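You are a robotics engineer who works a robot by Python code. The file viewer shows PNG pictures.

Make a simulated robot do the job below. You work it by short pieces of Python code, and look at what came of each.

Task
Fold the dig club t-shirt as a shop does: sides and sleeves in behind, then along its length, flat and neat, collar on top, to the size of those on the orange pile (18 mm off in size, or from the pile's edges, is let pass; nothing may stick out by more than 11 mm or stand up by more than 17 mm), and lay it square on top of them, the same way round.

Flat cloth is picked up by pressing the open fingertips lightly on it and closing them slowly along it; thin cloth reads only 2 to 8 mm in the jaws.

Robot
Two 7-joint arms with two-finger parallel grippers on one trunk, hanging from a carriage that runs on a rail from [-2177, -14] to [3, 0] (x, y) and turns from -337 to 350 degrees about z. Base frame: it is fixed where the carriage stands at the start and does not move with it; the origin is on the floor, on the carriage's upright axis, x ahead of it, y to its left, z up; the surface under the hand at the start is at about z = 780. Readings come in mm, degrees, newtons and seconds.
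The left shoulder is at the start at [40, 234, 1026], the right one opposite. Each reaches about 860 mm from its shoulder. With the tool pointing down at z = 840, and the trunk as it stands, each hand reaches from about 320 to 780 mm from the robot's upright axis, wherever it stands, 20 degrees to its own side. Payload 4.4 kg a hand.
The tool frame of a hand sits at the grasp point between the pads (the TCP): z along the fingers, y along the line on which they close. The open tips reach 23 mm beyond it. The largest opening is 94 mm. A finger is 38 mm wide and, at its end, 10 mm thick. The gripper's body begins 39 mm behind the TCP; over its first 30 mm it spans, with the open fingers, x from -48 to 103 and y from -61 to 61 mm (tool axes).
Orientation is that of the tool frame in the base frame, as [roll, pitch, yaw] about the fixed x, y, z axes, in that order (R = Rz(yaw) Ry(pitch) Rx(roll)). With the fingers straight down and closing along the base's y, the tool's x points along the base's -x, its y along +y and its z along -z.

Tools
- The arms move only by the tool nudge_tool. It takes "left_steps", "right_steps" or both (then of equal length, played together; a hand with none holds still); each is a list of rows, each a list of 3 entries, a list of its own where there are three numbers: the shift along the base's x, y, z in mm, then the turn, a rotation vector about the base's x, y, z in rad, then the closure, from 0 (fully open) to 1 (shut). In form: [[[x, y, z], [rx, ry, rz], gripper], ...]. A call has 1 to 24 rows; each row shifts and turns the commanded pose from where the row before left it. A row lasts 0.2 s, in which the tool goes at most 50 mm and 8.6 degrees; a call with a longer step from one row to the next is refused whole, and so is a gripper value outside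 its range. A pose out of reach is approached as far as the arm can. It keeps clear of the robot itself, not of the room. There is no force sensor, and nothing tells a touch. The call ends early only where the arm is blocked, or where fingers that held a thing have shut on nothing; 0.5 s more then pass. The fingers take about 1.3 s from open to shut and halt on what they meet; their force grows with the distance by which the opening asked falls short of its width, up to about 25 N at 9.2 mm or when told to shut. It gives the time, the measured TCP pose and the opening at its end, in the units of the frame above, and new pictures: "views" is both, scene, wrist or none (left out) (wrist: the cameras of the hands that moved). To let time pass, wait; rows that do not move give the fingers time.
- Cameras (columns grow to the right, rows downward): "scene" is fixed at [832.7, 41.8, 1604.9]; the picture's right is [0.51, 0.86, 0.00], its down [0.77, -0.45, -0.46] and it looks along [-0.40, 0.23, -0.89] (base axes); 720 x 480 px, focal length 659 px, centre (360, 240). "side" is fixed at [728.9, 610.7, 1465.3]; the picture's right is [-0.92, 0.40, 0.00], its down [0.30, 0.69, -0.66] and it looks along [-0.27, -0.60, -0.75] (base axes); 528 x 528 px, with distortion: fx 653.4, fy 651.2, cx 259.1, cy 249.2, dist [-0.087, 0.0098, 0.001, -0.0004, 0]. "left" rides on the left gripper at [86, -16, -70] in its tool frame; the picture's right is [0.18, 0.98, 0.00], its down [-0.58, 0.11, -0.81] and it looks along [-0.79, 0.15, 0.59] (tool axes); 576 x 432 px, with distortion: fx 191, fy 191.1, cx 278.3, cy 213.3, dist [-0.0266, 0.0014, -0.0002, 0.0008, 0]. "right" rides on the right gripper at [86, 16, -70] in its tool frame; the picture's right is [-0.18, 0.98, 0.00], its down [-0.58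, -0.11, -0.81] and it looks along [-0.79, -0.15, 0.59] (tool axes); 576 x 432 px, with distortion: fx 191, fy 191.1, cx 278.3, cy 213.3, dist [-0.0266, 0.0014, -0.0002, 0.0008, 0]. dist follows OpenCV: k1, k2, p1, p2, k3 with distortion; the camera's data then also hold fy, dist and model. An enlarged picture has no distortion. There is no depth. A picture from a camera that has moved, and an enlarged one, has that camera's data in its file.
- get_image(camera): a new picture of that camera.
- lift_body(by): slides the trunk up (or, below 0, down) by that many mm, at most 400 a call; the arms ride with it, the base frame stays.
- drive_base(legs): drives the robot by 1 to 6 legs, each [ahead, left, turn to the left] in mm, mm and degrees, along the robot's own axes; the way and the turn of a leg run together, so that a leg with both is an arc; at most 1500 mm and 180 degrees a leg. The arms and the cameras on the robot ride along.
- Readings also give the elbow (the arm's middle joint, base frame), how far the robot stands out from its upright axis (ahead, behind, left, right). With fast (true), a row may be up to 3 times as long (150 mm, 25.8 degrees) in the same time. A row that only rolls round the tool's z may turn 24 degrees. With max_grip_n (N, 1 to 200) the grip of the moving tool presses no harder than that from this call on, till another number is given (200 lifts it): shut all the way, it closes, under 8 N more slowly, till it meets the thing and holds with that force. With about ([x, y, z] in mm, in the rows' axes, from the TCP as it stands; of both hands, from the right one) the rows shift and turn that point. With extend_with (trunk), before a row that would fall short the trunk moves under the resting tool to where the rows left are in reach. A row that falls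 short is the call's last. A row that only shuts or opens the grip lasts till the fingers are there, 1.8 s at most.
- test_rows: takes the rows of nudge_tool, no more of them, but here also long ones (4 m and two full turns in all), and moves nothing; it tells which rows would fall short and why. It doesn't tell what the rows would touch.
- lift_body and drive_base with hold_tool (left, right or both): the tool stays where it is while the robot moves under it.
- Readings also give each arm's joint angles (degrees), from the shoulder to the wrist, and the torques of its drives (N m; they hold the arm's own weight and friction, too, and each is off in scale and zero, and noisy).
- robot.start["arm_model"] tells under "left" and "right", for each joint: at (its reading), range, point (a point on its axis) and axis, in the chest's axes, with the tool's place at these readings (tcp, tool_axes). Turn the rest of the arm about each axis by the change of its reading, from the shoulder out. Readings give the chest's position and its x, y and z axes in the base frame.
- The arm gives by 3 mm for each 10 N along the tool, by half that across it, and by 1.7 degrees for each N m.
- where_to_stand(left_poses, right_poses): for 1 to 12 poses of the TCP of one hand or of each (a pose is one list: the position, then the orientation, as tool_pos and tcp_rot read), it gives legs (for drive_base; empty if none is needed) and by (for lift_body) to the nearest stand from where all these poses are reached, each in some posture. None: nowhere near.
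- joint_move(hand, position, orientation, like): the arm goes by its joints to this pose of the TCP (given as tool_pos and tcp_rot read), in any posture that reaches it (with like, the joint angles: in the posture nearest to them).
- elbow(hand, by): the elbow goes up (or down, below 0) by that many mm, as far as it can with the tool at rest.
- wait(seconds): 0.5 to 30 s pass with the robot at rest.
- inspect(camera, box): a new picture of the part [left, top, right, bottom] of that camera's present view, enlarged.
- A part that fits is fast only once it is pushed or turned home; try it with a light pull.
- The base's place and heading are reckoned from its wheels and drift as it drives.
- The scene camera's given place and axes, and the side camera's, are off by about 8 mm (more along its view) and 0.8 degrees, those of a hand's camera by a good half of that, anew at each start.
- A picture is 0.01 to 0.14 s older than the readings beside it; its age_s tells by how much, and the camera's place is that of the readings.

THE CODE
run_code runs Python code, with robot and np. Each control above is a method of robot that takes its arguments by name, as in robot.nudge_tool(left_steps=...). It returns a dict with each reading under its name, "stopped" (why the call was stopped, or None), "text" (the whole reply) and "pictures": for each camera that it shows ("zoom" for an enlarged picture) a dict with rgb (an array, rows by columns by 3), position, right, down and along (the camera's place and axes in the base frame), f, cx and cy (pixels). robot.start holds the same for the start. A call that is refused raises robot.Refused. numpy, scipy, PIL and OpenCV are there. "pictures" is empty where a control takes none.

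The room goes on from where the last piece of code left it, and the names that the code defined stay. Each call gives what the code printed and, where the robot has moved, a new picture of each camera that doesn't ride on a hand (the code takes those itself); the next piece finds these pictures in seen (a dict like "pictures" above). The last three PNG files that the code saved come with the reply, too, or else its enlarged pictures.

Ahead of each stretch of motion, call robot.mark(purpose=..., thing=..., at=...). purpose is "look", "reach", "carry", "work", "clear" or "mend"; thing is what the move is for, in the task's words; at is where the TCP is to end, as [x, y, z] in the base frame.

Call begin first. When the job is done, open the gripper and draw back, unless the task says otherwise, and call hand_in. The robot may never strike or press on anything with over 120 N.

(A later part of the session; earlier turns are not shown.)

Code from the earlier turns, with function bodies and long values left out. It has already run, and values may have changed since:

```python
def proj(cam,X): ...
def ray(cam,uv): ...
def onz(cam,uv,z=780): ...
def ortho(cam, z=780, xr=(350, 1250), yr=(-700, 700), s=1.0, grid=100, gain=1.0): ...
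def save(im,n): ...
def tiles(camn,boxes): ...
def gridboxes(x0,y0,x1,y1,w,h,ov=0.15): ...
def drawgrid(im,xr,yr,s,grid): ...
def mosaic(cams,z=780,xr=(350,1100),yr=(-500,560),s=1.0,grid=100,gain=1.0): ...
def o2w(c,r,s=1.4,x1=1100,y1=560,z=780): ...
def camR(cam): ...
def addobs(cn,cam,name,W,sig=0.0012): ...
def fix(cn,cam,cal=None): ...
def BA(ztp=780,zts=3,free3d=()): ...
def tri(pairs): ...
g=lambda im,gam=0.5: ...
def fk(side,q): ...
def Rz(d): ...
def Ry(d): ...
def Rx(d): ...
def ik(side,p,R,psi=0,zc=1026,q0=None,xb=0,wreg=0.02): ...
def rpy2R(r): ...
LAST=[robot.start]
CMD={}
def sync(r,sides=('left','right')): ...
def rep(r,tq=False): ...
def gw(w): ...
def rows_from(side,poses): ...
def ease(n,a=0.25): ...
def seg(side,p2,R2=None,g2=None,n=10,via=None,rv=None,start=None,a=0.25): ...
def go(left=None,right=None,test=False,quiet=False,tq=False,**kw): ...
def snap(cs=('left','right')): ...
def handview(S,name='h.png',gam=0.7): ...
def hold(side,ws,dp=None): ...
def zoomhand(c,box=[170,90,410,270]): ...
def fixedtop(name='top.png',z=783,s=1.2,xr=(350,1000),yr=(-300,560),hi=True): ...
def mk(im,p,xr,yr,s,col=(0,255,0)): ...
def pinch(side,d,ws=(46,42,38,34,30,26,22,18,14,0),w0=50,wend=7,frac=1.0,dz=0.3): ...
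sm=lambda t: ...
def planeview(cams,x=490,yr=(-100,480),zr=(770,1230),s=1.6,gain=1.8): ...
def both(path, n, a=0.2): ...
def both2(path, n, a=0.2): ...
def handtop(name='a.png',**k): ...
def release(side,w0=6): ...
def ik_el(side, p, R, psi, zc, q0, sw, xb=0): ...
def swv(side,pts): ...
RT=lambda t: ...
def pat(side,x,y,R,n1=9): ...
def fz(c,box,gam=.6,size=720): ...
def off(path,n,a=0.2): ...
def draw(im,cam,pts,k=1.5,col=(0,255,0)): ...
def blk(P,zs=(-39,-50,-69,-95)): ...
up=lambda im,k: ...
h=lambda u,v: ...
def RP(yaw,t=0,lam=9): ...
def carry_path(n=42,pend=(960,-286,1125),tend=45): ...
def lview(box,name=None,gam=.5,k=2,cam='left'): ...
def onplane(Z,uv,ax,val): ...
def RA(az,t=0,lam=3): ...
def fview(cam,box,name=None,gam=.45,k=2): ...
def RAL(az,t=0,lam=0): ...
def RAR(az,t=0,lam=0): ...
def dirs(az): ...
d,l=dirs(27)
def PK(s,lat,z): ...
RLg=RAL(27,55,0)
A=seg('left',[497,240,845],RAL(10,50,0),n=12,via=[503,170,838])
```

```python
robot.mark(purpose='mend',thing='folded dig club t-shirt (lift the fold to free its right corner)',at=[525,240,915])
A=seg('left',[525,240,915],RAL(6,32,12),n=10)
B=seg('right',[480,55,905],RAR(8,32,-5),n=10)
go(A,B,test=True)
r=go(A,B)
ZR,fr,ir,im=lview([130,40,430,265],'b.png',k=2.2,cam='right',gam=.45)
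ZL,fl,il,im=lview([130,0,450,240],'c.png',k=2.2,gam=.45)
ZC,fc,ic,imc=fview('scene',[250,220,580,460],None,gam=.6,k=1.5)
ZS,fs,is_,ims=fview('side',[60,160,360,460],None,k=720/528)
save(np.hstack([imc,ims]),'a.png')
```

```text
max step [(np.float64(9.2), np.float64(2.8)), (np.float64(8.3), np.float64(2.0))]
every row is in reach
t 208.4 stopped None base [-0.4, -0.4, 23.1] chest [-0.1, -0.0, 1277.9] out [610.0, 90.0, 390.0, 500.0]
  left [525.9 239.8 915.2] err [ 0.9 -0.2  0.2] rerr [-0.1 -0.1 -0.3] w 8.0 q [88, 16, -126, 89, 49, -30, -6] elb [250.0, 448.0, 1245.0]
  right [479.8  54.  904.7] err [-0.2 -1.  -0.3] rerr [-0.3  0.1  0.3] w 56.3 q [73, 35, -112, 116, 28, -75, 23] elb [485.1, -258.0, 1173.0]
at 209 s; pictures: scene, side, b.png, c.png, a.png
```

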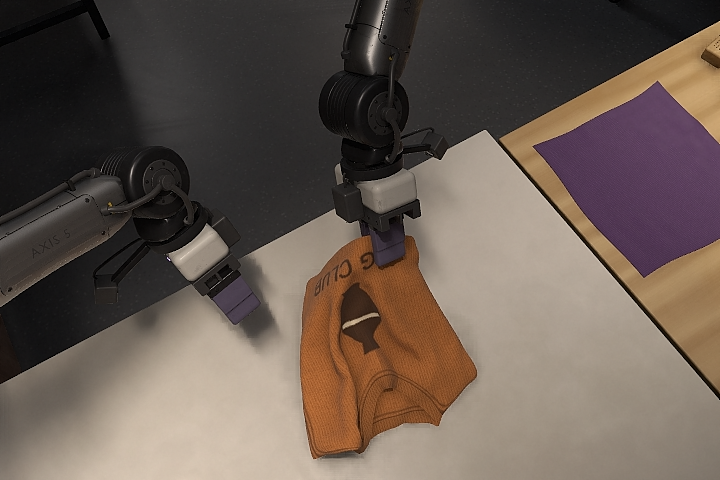

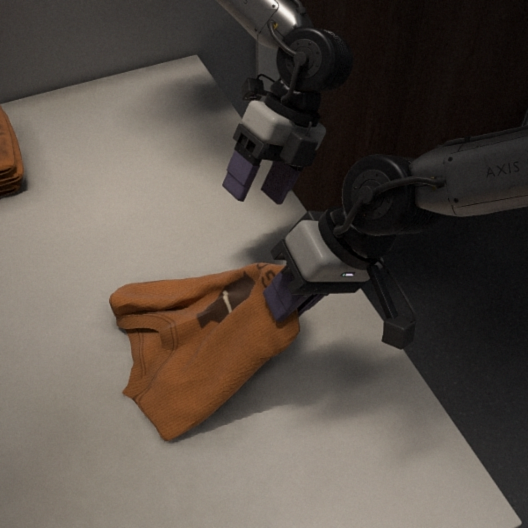

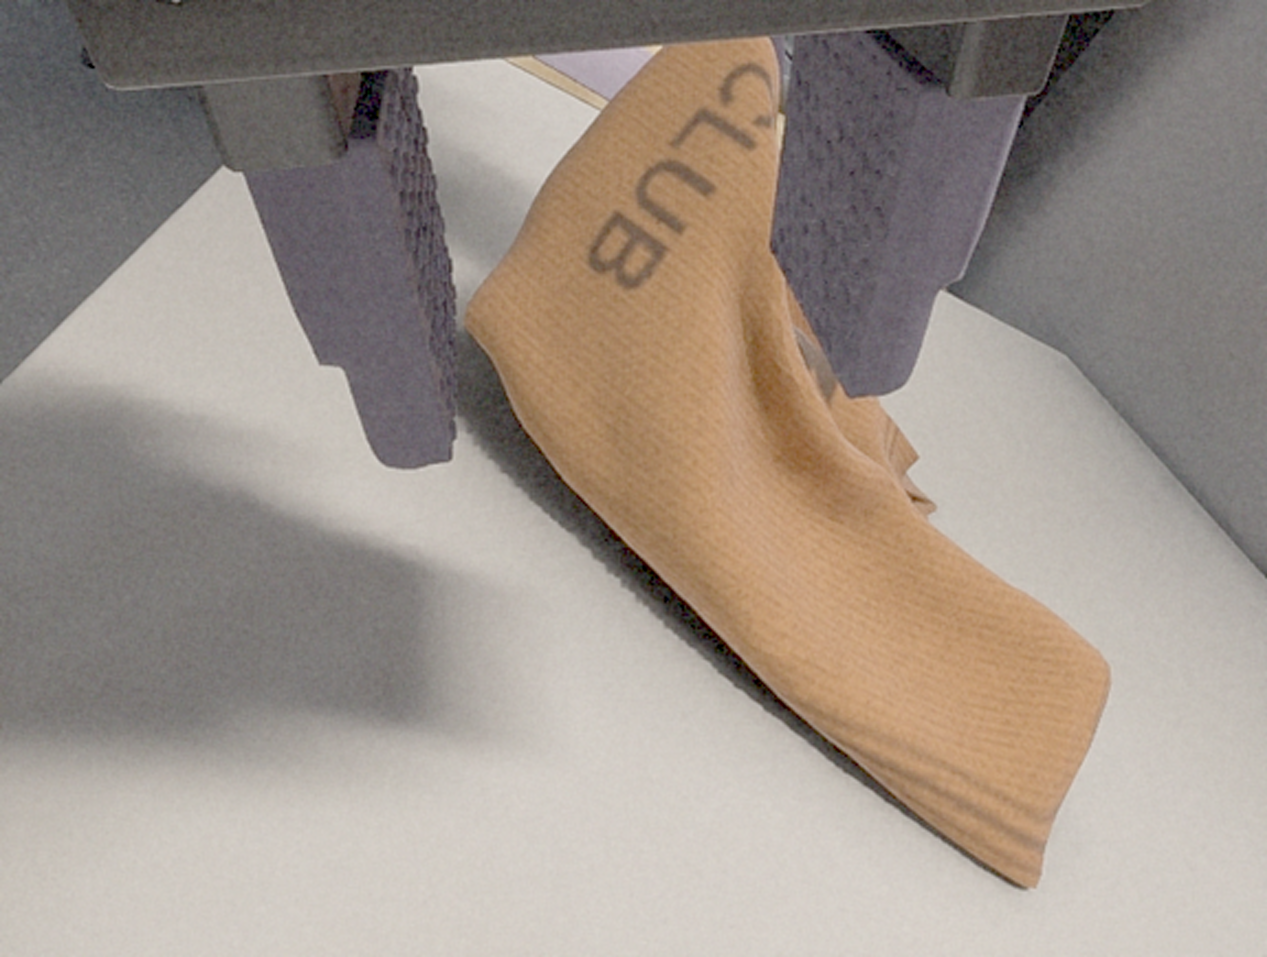

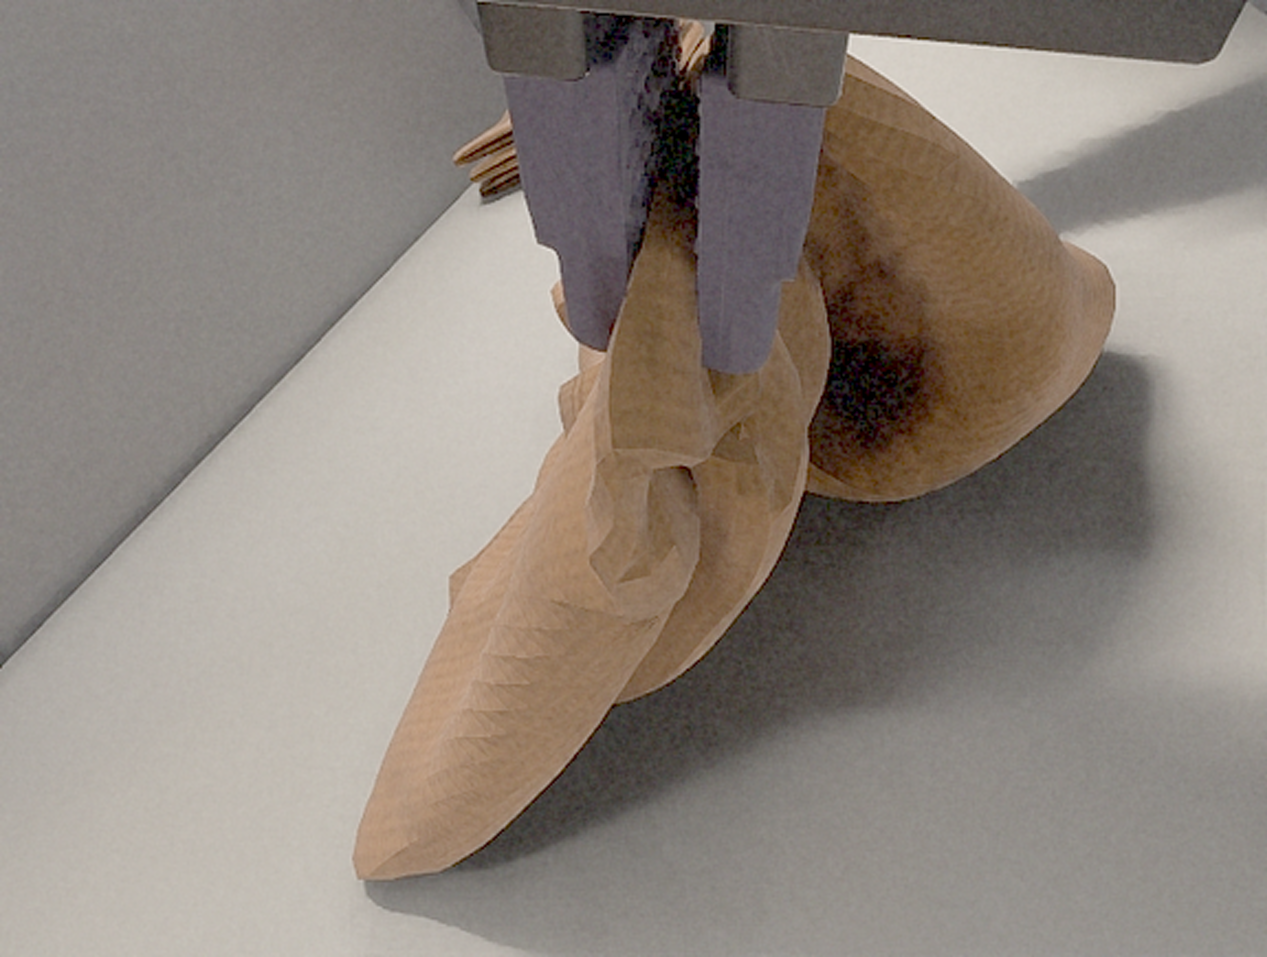

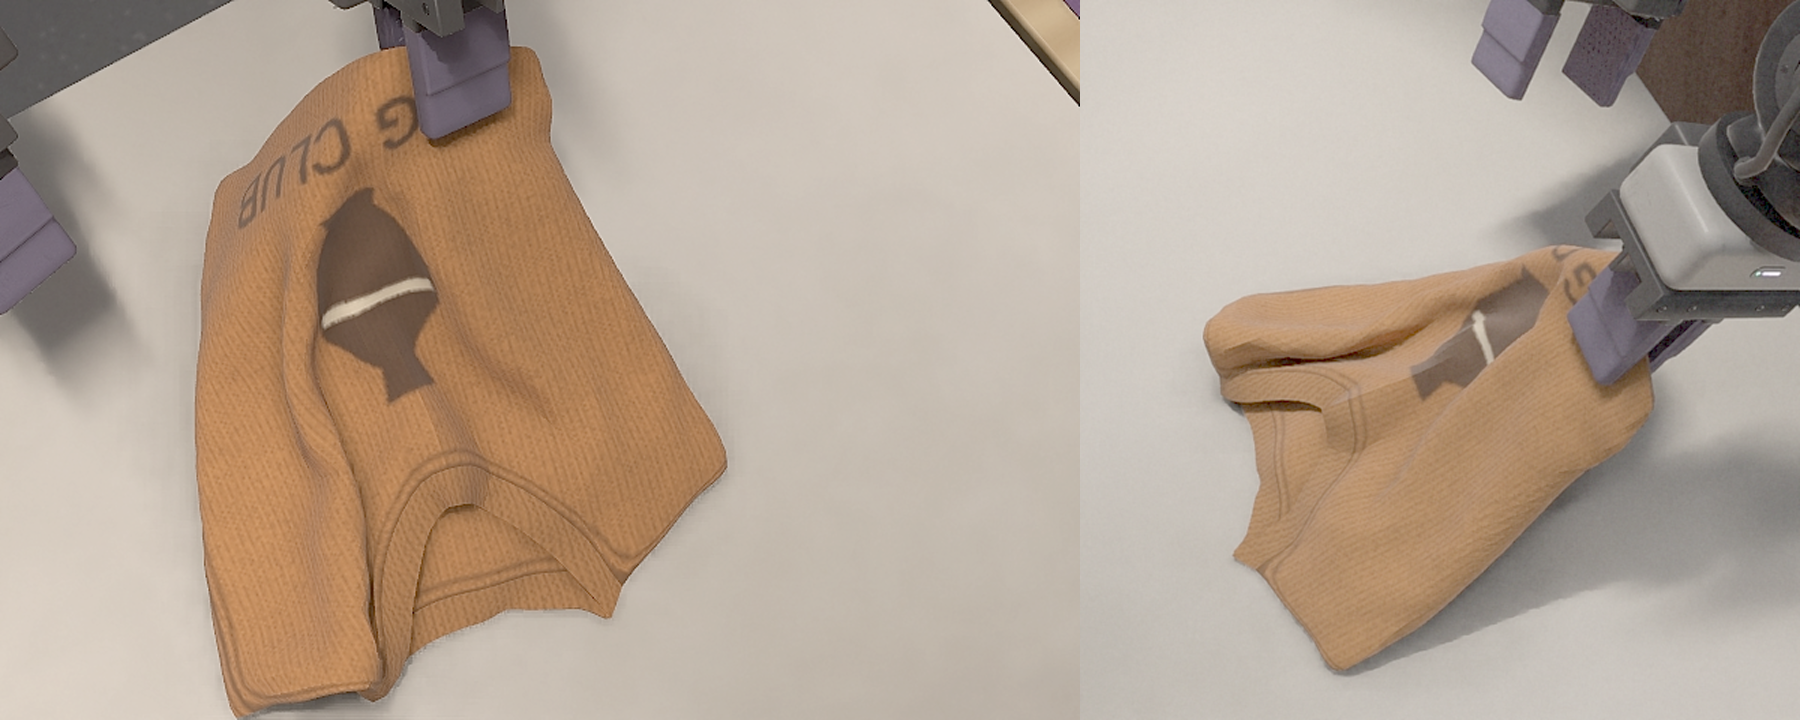

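```python
print('corner',tri([(ZR,fr(468,318)),(ZL,fl(1112,285)),(ZC,fc(220,184))]))
for n,a,b in [('Bend_bot',(588,262),(241,203)),('Bend_top',(635,291),(238,227)),('Bstart_bot',(612,210),(256,181)),('Bstart_top',(668,250),(255,213)),('Lcorner',(673,140),(296,150)),('Ltop',(754,148),(305,185))]:
    print(n,tri([(ZR,fr(*a)),(ZC,fc(*b))]))
# apex curve: right-cam silhouette vs left-cam silhouette
sr=np.array([(490,275),(515,245),(545,185),(580,140),(620,90),(665,42)]); sl=np.array([(1062,237),(1020,190),(970,145),(910,95),(850,55)],float)
slf=np.vstack([np.linspace(sl[i],sl[i+1],15) for i in range(len(sl)-1)])
for u in sr:
    res=[tri([(ZR,fr(*u)),(ZL,fl(*v))]) for v in slf]; k=int(np.argmin([x[1][0] for x in res])); print(u,res[k][0].round(),res[k][1])
print(ZR['position'],ZL['position'])
```

```text
corner (array([481.93874958, 156.18504658, 808.97369863]), [1.3, 1.4, 1.0])
Bend_bot (array([507.41806171, 154.62478952, 844.40771544]), [2.5, 2.5])
Bend_top (array([519.84780187, 146.70461864, 847.81684186]), [0.3, 0.3])
Bstart_bot (array([507.7485916 , 162.60629053, 859.31280482]), [3.0, 3.0])
Bstart_top (array([523.65692254, 153.64658168, 861.22091507]), [0.2, 0.2])
Lcorner (array([515.62590513, 178.50158218, 883.42663844]), [1.8, 1.8])
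Ltop (array([536.20584964, 171.61955288, 895.4111422 ]), [1.4, 1.4])
[490 275] [485. 158. 827.] [2.5, 2.5]
[515 245] [486. 167. 834.] [0.3, 0.3]
[545 185] [487. 182. 850.] [0.1, 0.1]
[580 140] [491. 187. 867.] [0.1, 0.1]
[620  90] [495. 195. 886.] [0.1, 0.1]
[665  42] [501. 203. 905.] [0.1, 0.1]
[447.65134834 -43.94197153 949.27580787] [476.01276079 329.66127661 954.15039784]
at 209 s; pictures: none, as the robot has not moved
```

```python
robot.mark(purpose='mend',thing='folded dig club t-shirt (stretch the fold out)',at=[515,300,858])
A=seg('left',[515,300,858],RAL(2,45,4),n=10,via=[523,250,868])
r=go(A,None)
ZR,fr,ir,im=lview([130,40,430,265],'b.png',k=2.2,cam='right',gam=.45)
ZL,fl,il,im=lview([130,0,450,240],'c.png',k=2.2,gam=.45)
ZC,fc,ic,imc=fview('scene',[270,200,600,440],None,gam=.6,k=1.5)
ZS,fs,is_,ims=fview('side',[80,190,380,490],None,k=720/528)
save(np.hstack([imc,ims]),'a.png')
```

```text
t 210.9 stopped None base [-0.4, -0.4, 23.1] chest [-0.1, -0.0, 1277.9] out [620.0, 90.0, 450.0, 500.0]
  left [514.7 299.3 858. ] err [-0.3 -0.7  0. ] rerr [ 0.  -0.  -0.2] w 8.0 q [74, 24, -118, 86, 15, -35, 3] elb [201.0, 481.0, 1164.0]
  right [479.9  53.8 904.7] err [-0.1 -1.2 -0.3] rerr [-0.3  0.1  0.3] w 56.3 q [73, 36, -112, 116, 28, -75, 23] elb [485.0, -259.0, 1173.0]
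at 211 s; pictures: scene, side, b.png, c.png, a.png
```

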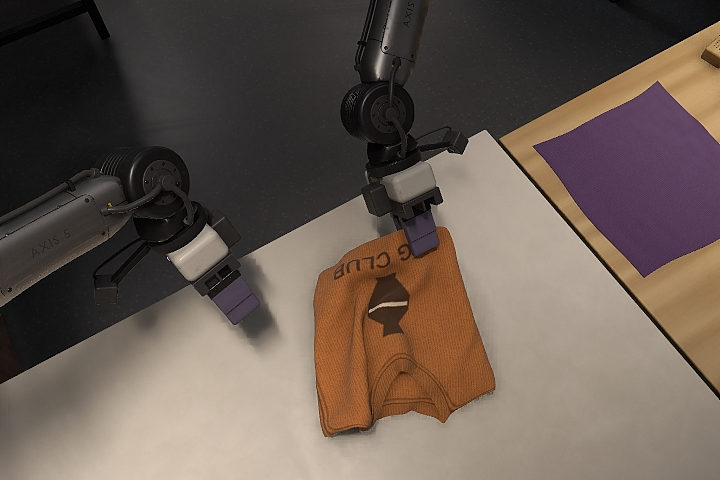

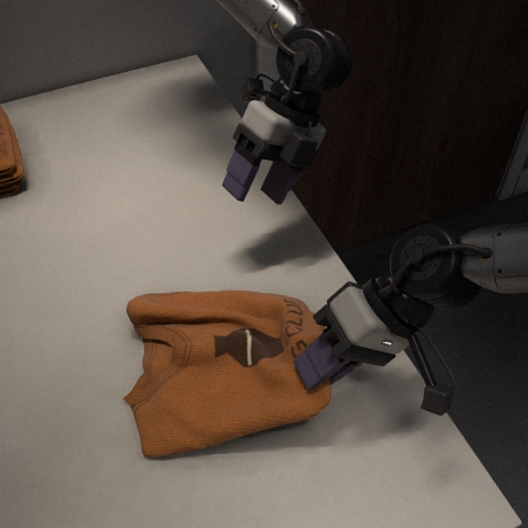

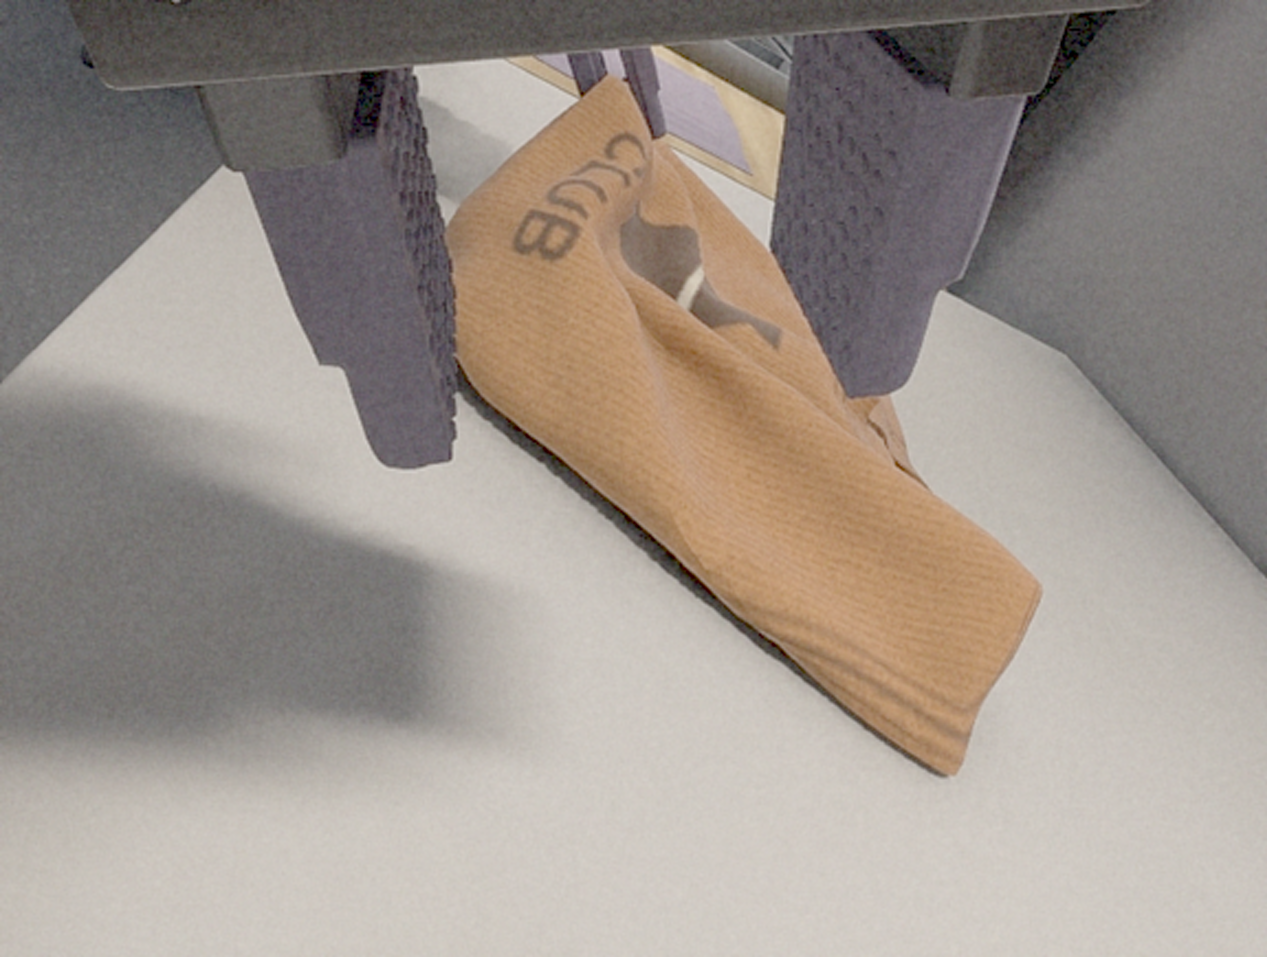

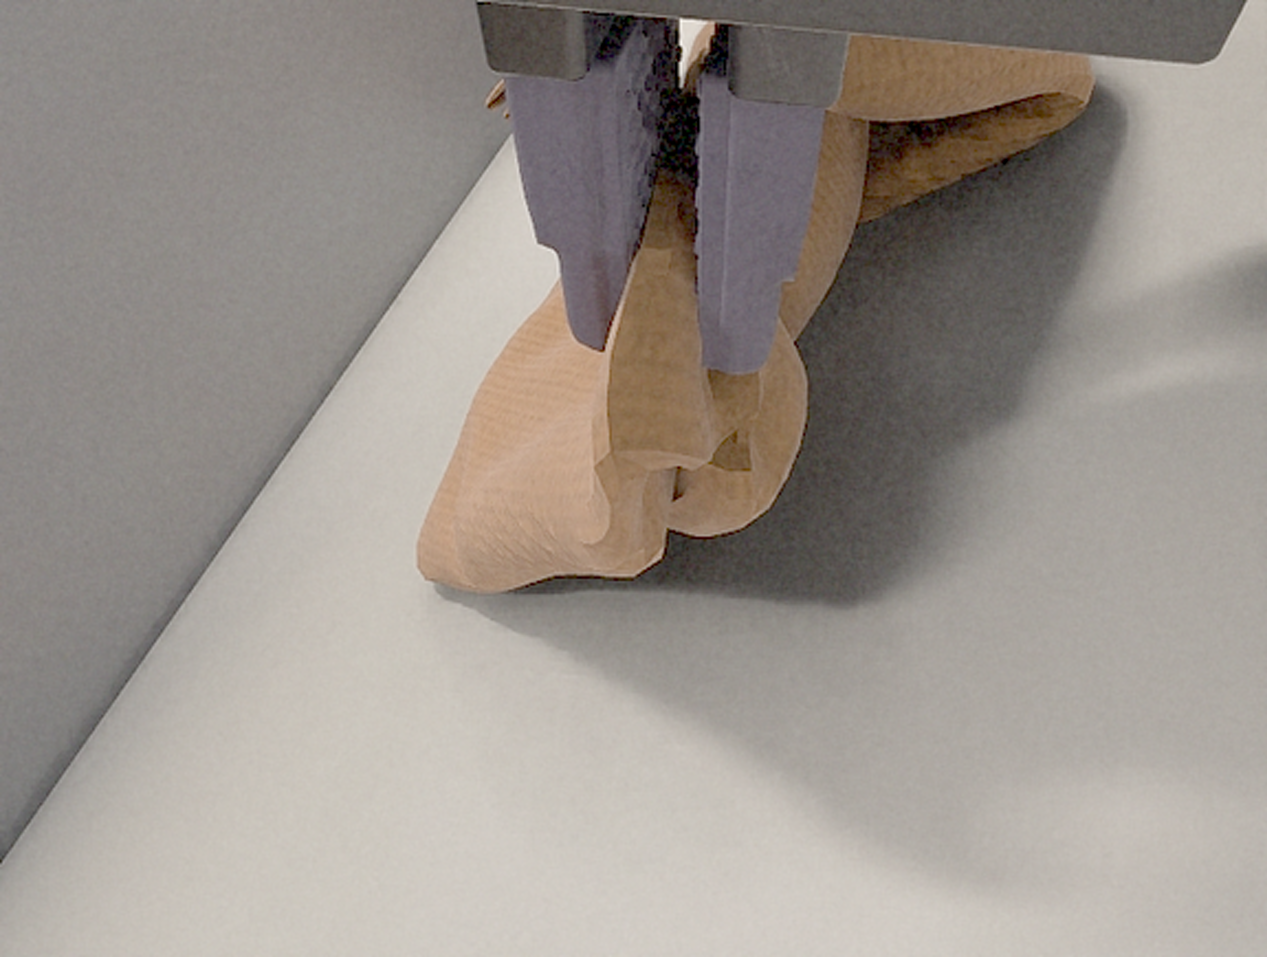

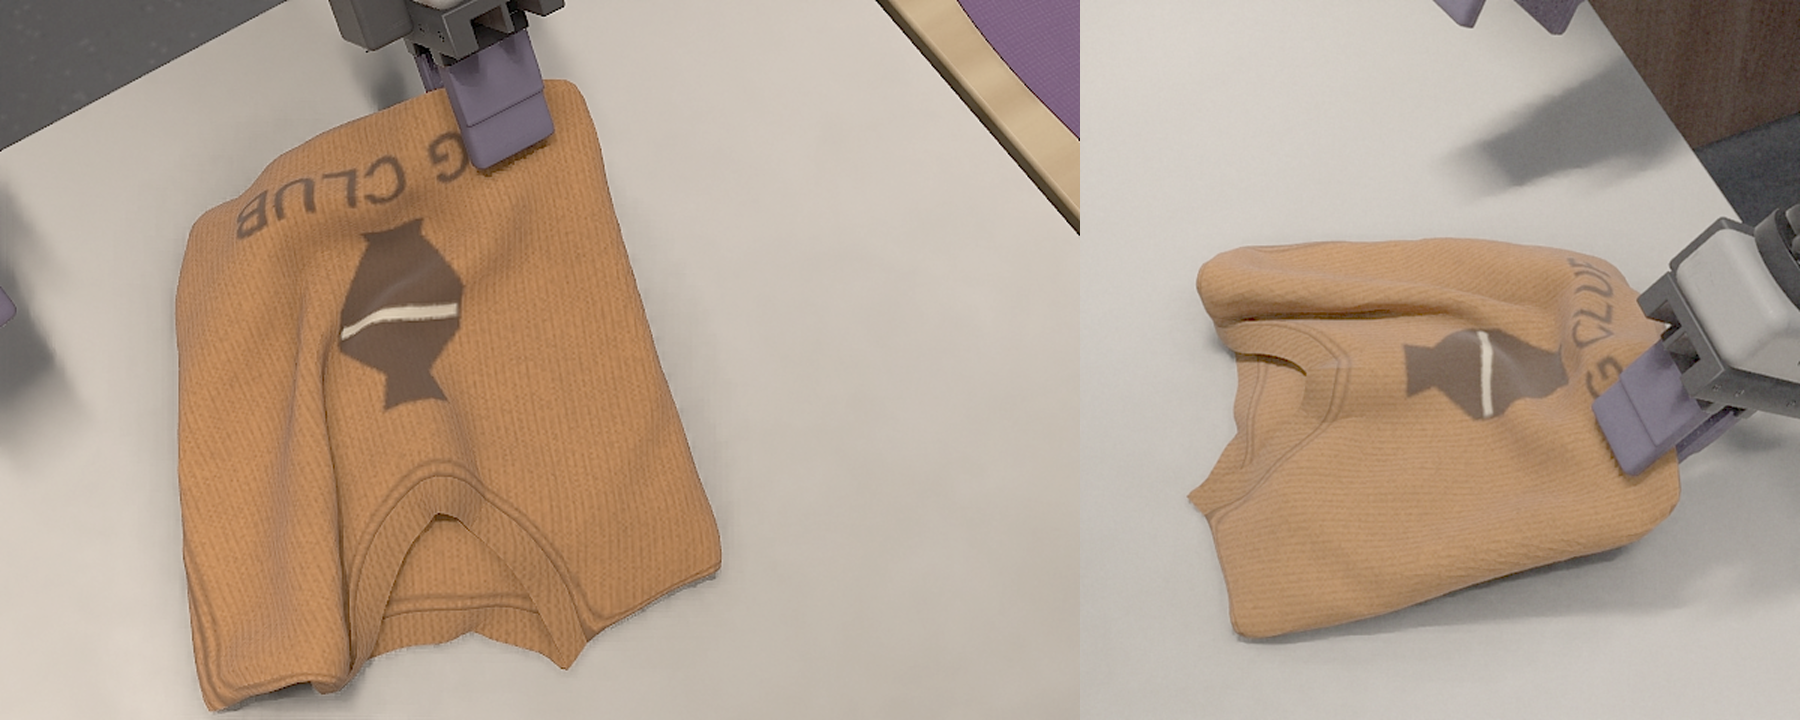

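```python
print('corner',tri([(ZL,fl(1090,85)),(ZC,fc(200,216))]))
for n,a,b in [('Bend_bot',(513,247),(240,207)),('Bend_top',(553,260),(238,236)),('Bstart_bot',(533,210),(264,194)),('Bstart_top',(580,230),(270,228)),('Lcorner',(580,165),(354,170)),('shR',(950,775),(212,708)),('shL',None,None)]:
    if a: print(n,tri([(ZR,fr(*a)),(ZC,fc(*b))]))
print('shL',tri([(ZS,fs(1240-1080,635)),(ZC,fc(720,568))]))
sr=np.array([(452,222),(475,192),(505,160),(560,120),(610,80)]); sl=np.array([(200,215),(235,195),(255,178),(275,158),(330,127),(385,108),(445,90)],float)
slf=np.vstack([np.linspace(sl[i],sl[i+1],15) for i in range(len(sl)-1)])
for u in sr:
    res=[tri([(ZR,fr(*u)),(ZC,fc(*v))]) for v in slf]; k=int(np.argmin([x[1][0] for x in res])); print(u,res[k][0].round(),res[k][1])
for uv in [(1090,100),(1040,140),(950,180),(865,220)]: print('under edge',uv,np.ravel(onz(ZL,fl(*uv),784)).round())
for uv in [(1125,110),(1100,200),(1020,410)]: print('shadow',uv,np.ravel(onz(ZL,fl(*uv),779.5)).round())
```

```text
corner (array([468.67185427, 186.20261389, 766.81835594]), [7.6, 7.6])
Bend_bot (array([489.93239393, 191.95288714, 819.63721249]), [0.5, 0.5])
Bend_top (array([503.22628774, 183.59038342, 825.56208656]), [0.3, 0.3])
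Bstart_bot (array([492.72480159, 202.70077553, 829.67176891]), [1.0, 1.0])
Bstart_top (array([509.62386295, 196.08371053, 833.61948288]), [1.1, 1.1])
Lcorner (array([506.63220228, 239.88364653, 838.55049552]), [1.1, 1.1])
shR (array([662.47011174,  77.93244889, 781.75939666]), [0.2, 0.2])
shL (array([721.27288286, 288.35868375, 782.68391722]), [0.7, 0.7])
[452 222] [470. 218. 804.] [0.0, 0.0]
[475 192] [474. 229. 814.] [0.1, 0.1]
[505 160] [479. 240. 827.] [0.1, 0.1]
[560 120] [491. 247. 850.] [0.0, 0.0]
[610  80] [505. 271. 867.] [0.0, 0.0]
under edge (1090, 100) [474. 223. 784.]
under edge (1040, 140) [487. 228. 784.]
under edge (950, 180) [511. 226. 784.]
under edge (865, 220) [538. 225. 784.]
shadow (1125, 110) [469. 226. 780.]
shadow (1100, 200) [481. 250. 780.]
shadow (1020, 410) [507. 292. 780.]
at 211 s; pictures: none, as the robot has not moved
```

```python
robot.mark(purpose='mend',thing='folded dig club t-shirt (lift the fold to free its right corner)',at=[548,275,950])
A=seg('left',[548,275,950],RAL(14,32,14),n=10)
r=go(A,None)
ZR,fr,ir,im=lview([130,60,430,285],'b.png',k=2.2,cam='right',gam=.45)
ZL,fl,il,im=lview([100,0,420,240],'c.png',k=2.2,gam=.45)
ZC,fc,ic,imc=fview('scene',[270,200,600,440],None,gam=.6,k=1.5)
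ZS,fs,is_,ims=fview('side',[80,190,380,490],None,k=720/528)
save(np.hstack([imc,ims]),'a.png')
```

```text
t 213.5 stopped None base [-0.4, -0.4, 23.1] chest [0.1, -0.0, 1276.5] out [640.0, 90.0, 410.0, 500.0]
  left [547.9 274.4 949.8] err [-0.1 -0.6 -0.2] rerr [-0.1 -0.2 -0.2] w 8.0 q [92, 18, -126, 87, 56, -30, -6] elb [245.0, 458.0, 1269.0]
  right [480.2  53.9 904.9] err [ 0.2 -1.1 -0.1] rerr [-0.3  0.1  0.3] w 56.3 q [73, 36, -112, 116, 28, -75, 23] elb [485.1, -259.0, 1172.0]
at 214 s; pictures: scene, side, b.png, c.png, a.png
```

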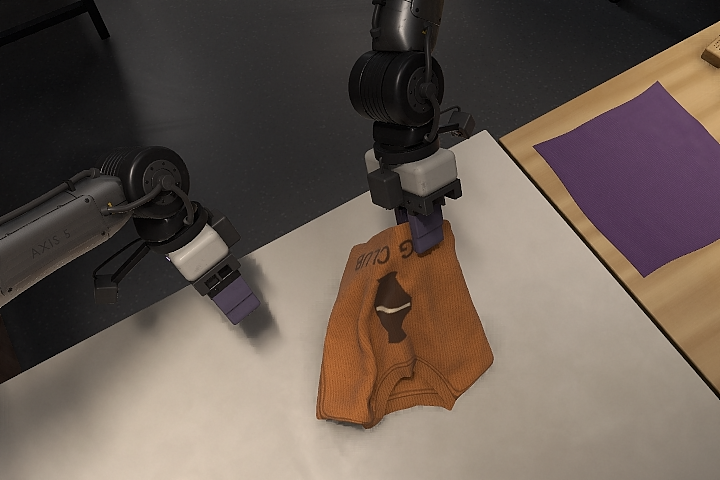

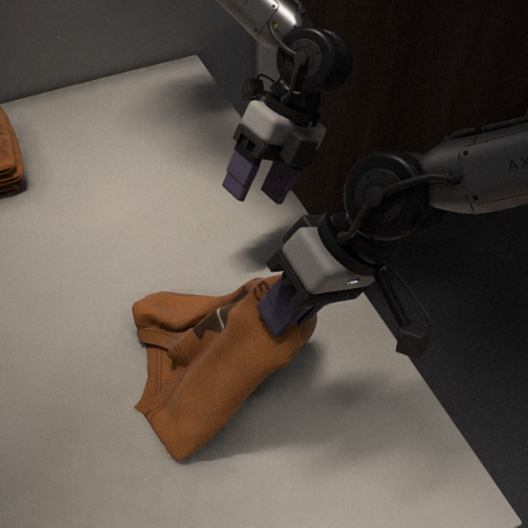

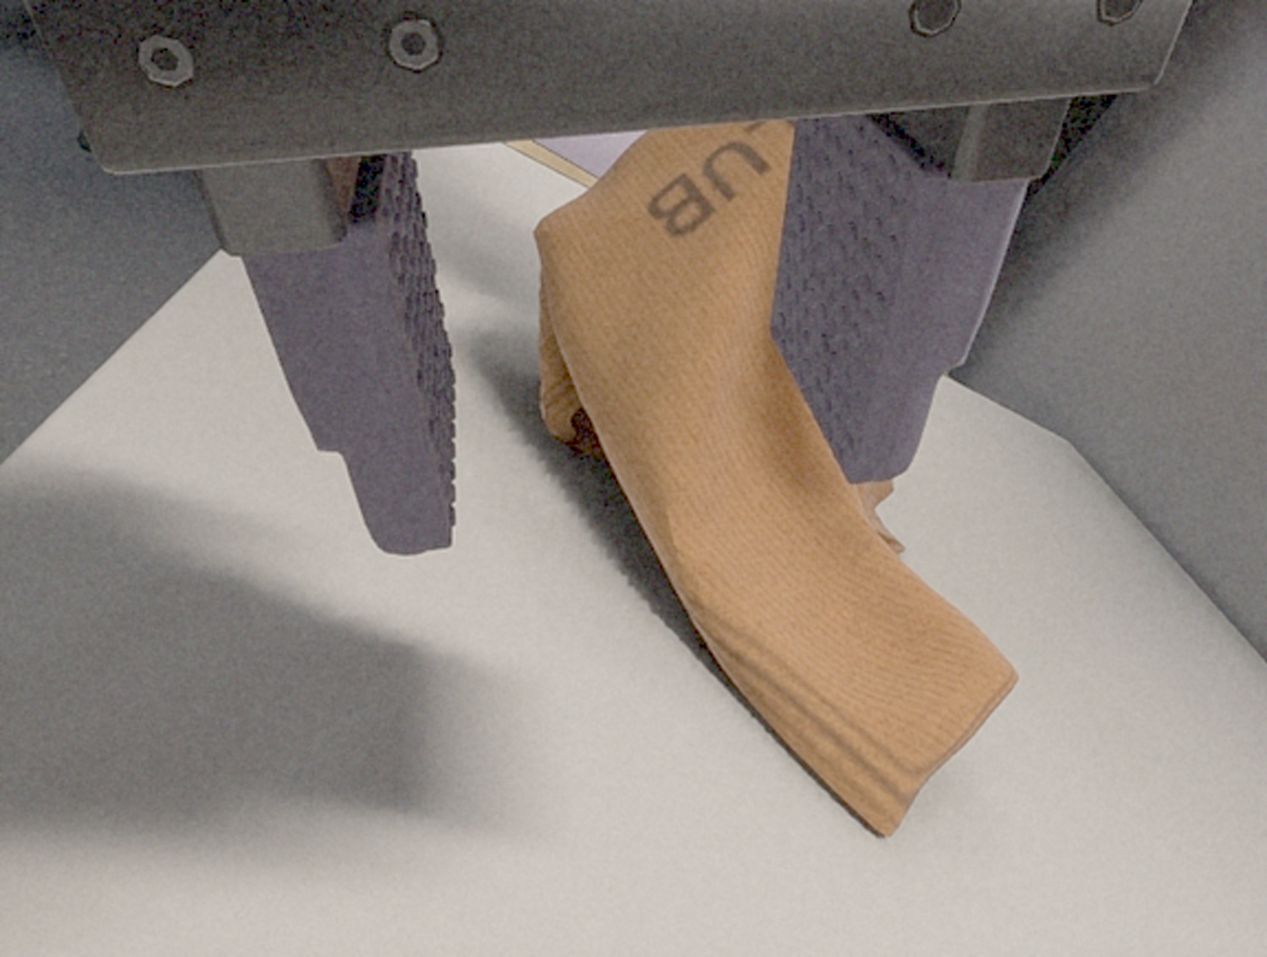

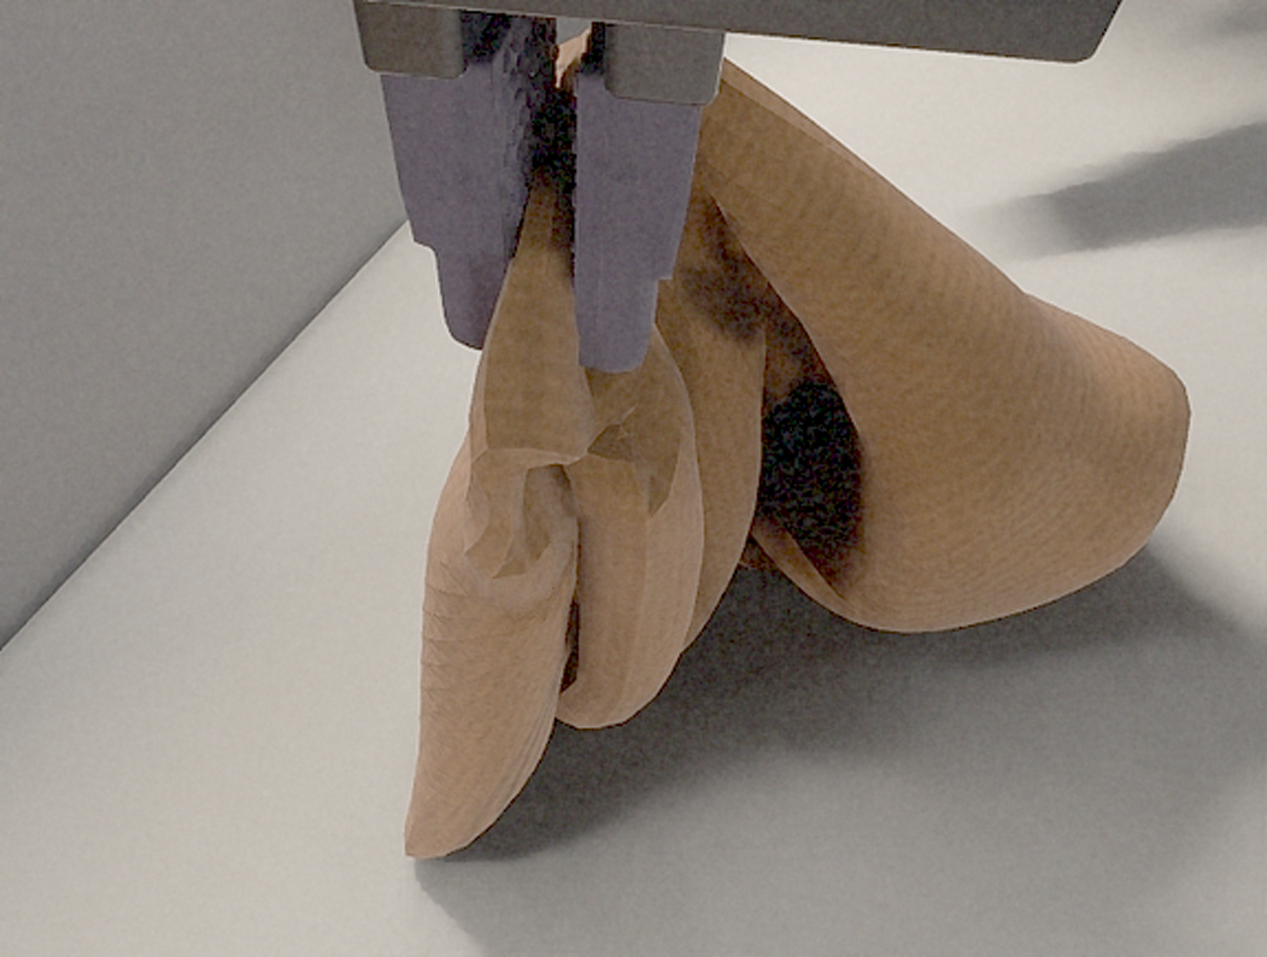

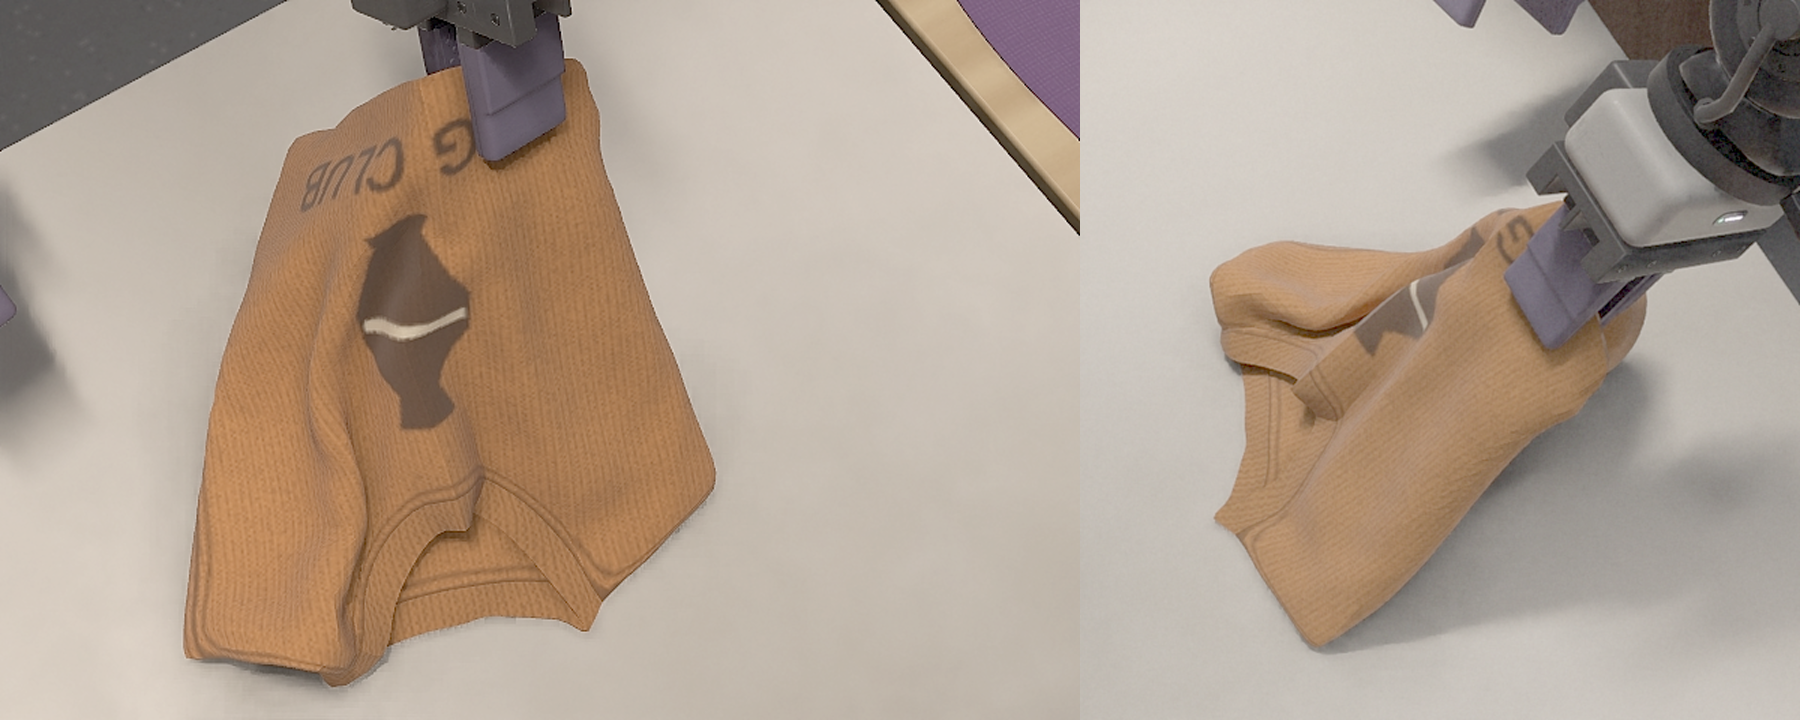

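```python
print('corner',tri([(ZR,fr(537,230)),(ZL,fl(1185,390)),(ZC,fc(298,136))]))
for n,a,b in [('Bend_bot',(648,208),(306,178)),('Bend_top',(680,236),(301,211)),('Bstart_bot',(683,173),(325,163)),('Bstart_top',(714,208),(318,205)),('Ustart_top',(768,165),(338,195))]:
    print(n,tri([(ZR,fr(*a)),(ZC,fc(*b))]))
def curve(Z1,f1,pts1,Z2,f2,pts2):
    pts2=np.array(pts2,float); slf=np.vstack([np.linspace(pts2[i],pts2[i+1],15) for i in range(len(pts2)-1)])
    for u in pts1:
        res=[tri([(Z1,f1(*u)),(Z2,f2(*v))]) for v in slf]; k=int(np.argmin([x[1][0] for x in res])); print(u,slf[k].round(),res[k][0].round(),res[k][1])
curve(ZR,fr,[(560,208),(590,190),(615,160),(645,132)],ZL,fl,[(1185,390),(1130,342),(1030,295),(930,212),(830,130),(730,58)])
print('hem tube'); curve(ZR,fr,[(541,300),(541,360),(542,410),(560,440)],ZL,fl,[(1188,420),(1175,500),(1140,550),(1050,602),(920,632),(850,622),(790,570)])
```

```text
corner (array([484.00029256, 224.68339224, 845.23207015]), [1.1, 1.2, 0.8])
Bend_bot (array([514.44307898, 211.78911787, 874.83829624]), [1.5, 1.5])
Bend_top (array([526.5138807 , 202.3845651 , 874.38224871]), [1.1, 1.1])
Bstart_bot (array([519.73169825, 217.90538172, 890.48069864]), [1.1, 1.1])
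Bstart_top (array([532.92243741, 206.75124153, 887.49597114]), [1.3, 1.3])
Ustart_top (array([541.98292692, 210.67480837, 908.71620267]), [1.4, 1.4])
(560, 208) [1134.  345.] [488. 223. 857.] [0.0, 0.0]
(590, 190) [1080.  318.] [495. 226. 867.] [0.1, 0.1]
(615, 160) [1044.  302.] [499. 234. 879.] [0.0, 0.0]
(645, 132) [994. 265.] [503. 238. 893.] [0.2, 0.2]
hem tube
(541, 300) [1134.  554.] [501. 236. 814.] [0.1, 0.1]
(541, 360) [1089.  580.] [513. 228. 794.] [0.2, 0.2]
(542, 410) [1063.  595.] [522. 220. 777.] [0.3, 0.3]
(560, 440) [1013.  611.] [535. 219. 768.] [0.0, 0.0]
at 214 s; pictures: none, as the robot has not moved
```

```python
def boxpts(x,y,z,st=8):
    gx,gy,gz=[np.linspace(a,b,max(2,int((b-a)/st)+1)) for a,b in (x,y,z)]
    P=np.stack(np.meshgrid(gx,gy,gz,indexing='ij'),-1).reshape(-1,3); return P
def grip_pts(side,p,R,w):
    cy=16 if side=='right' else -16
    P=[boxpts((-28,28),(-61,61),(-100,-39)),boxpts((-48,-20),(-20,20),(-98,-45)),boxpts((68,104),(cy-20,cy+20),(-90,-48)),
       boxpts((-19,19),(w/2,w/2+12),(-39,23)),boxpts((-19,19),(-w/2-12,-w/2),(-39,23))]
    S_=boxpts((-62,62),(-62,62),(-62,62),10); S_=S_[np.linalg.norm(S_,axis=1)<=62]+[0,0,-160]
    P=np.vstack(P+[S_]); return P@R.T+p
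from scipy.spatial import cKDTree
def clear(Lp,Rp):
    a=grip_pts('left',Lp[0],Lp[1],94*(1-Lp[2])); b=grip_pts('right',Rp[0],Rp[1],94*(1-Rp[2]))
    return round(float(cKDTree(a).query(b)[0].min()),1), round(float(b[:,2].min()),1), round(float(a[:,2].min()),1)
RRg=RAR(5,72,0)@Rz(52); a=RRg[:,2]
T=np.array([496,229,878.])+9*a
B=seg('right',T-66*a,RRg,g2=gw(76),n=14,via=[425,120,910])
B2=seg('right',T,RRg,n=7,start=B[-1])
q=np.array(LAST[0]['right_joint angles'])
for i,P in enumerate(B+B2):
    q,e,pts=ik('right',P[0],P[1],23.1,1276,q)
    if i%2==0: print(i,P[0].round(),q.round(),round(e,1),pts[3].round(),clear((*CMD['left'],1.0),P))
go(None,B+B2,test=True)
```

```text
0 [477.  58. 905.] [  72.   35. -112.  117.   27.  -76.   25.] 0.0 [ 484. -256. 1167.] (140.8, 862.5, 920.8)
2 [465.  76. 906.] [  69.   32. -110.  117.   20.  -81.   34.] 0.0 [ 480. -241. 1148.] (129.6, 859.9, 920.8)
4 [452. 102. 906.] [  65.   28. -109.  116.   11.  -88.   44.] 0.0 [ 471. -214. 1122.] (113.1, 856.2, 920.8)
6 [443. 130. 905.] [  62.   22. -107.  112.    4.  -94.   52.] 0.0 [ 459. -184. 1097.] (95.6, 852.7, 920.8)
8 [439. 161. 903.] [  58.   16. -106.  106.   -3.  -99.   60.] 0.0 [ 443. -150. 1076.] (77.5, 846.1, 920.8)
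10 [439. 194. 900.] [  56.   10. -105.   97.   -9. -103.   67.] 0.0 [ 423. -113. 1058.] (60.7, 827.1, 920.8)
12 [441. 219. 896.] [  54.    5. -104.   89.  -13. -104.   72.] 0.0 [ 405.  -85. 1049.] (45.8, 814.0, 920.8)
14 [447. 225. 894.] [  54.    4. -103.   87.  -13. -104.   73.] 0.0 [ 402.  -79. 1048.] (42.9, 809.9, 920.8)
16 [468. 227. 887.] [  54.    4. -103.   83.  -13. -100.   74.] 0.0 [ 404.  -80. 1050.] (36.7, 803.0, 920.8)
18 [489. 228. 880.] [  55.    4. -103.   80.  -13.  -96.   74.] 0.0 [ 406.  -80. 1052.] (22.5, 796.0, 920.8)
20 [505. 230. 875.] [  55.    4. -103.   77.  -12.  -93.   75.] 0.0 [ 407.  -79. 1054.] (18.3, 791.0, 920.8)
max step [(np.float64(17.0), np.float64(5.7))]
every row is in reach
at 214 s; pictures: scene, side
```

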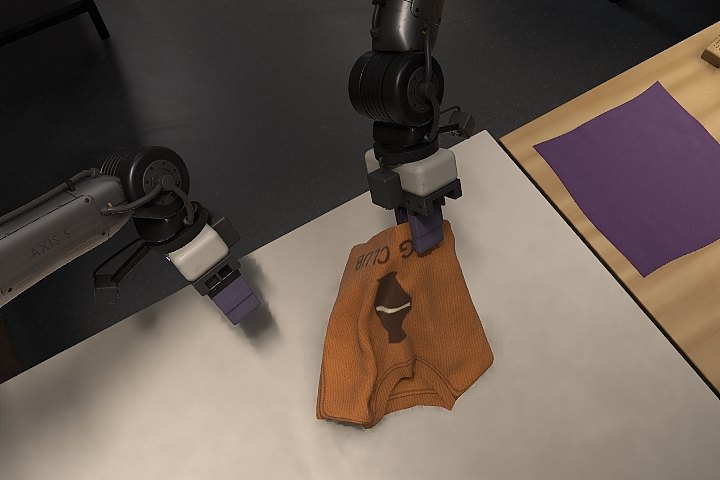

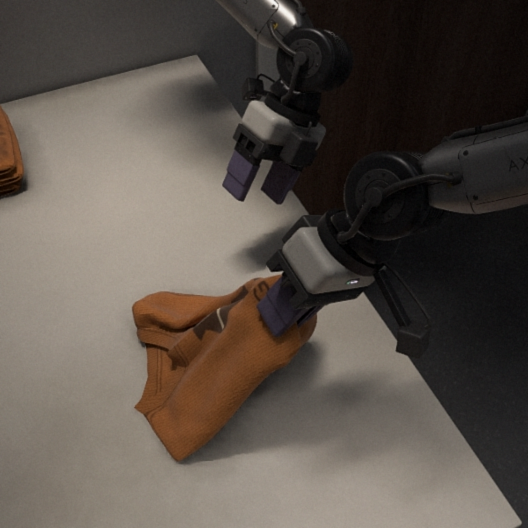

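```python
robot.mark(purpose='reach',thing='folded dig club t-shirt (right corner of the fold)',at=T.round().tolist())
B=seg('right',T-42*a,RRg,g2=gw(76),n=16,via=[395,205,912])
print([ (b[0]+b[1]@np.array([0,38,23])).round().tolist() for b in B[8:]])
r=go(None,B)
ZR,fr,ir,im=lview([130,40,450,280],'b.png',k=2.2,cam='right',gam=.45)
ZL,fl,il,im=lview([40,0,360,240],'c.png',k=2.2,gam=.45)
```

```text
[[430.0, 207.0, 864.0], [434.0, 220.0, 863.0], [440.0, 231.0, 863.0], [448.0, 241.0, 862.0], [458.0, 248.0, 861.0], [467.0, 253.0, 860.0], [473.0, 256.0, 859.0], [477.0, 257.0, 859.0]]
t 217.4 stopped None base [-0.4, -0.4, 23.1] chest [0.0, -0.0, 1277.3] out [640.0, 90.0, 410.0, 300.0]
  left [547.9 274.8 949.5] err [-0.1 -0.2 -0.5] rerr [-0.1 -0.2 -0.2] w 8.0 q [92, 18, -126, 87, 56, -30, -6] elb [245.0, 458.0, 1269.0]
  right [464.9 225.6 888. ] err [ 0.2 -0.7 -0.2] rerr [-0.   0.3  0.2] w 75.4 q [55, 4, -104, 84, -12, -100, 74] elb [406.0, -79.0, 1054.0]
at 217 s; pictures: scene, side, b.png, c.png
```

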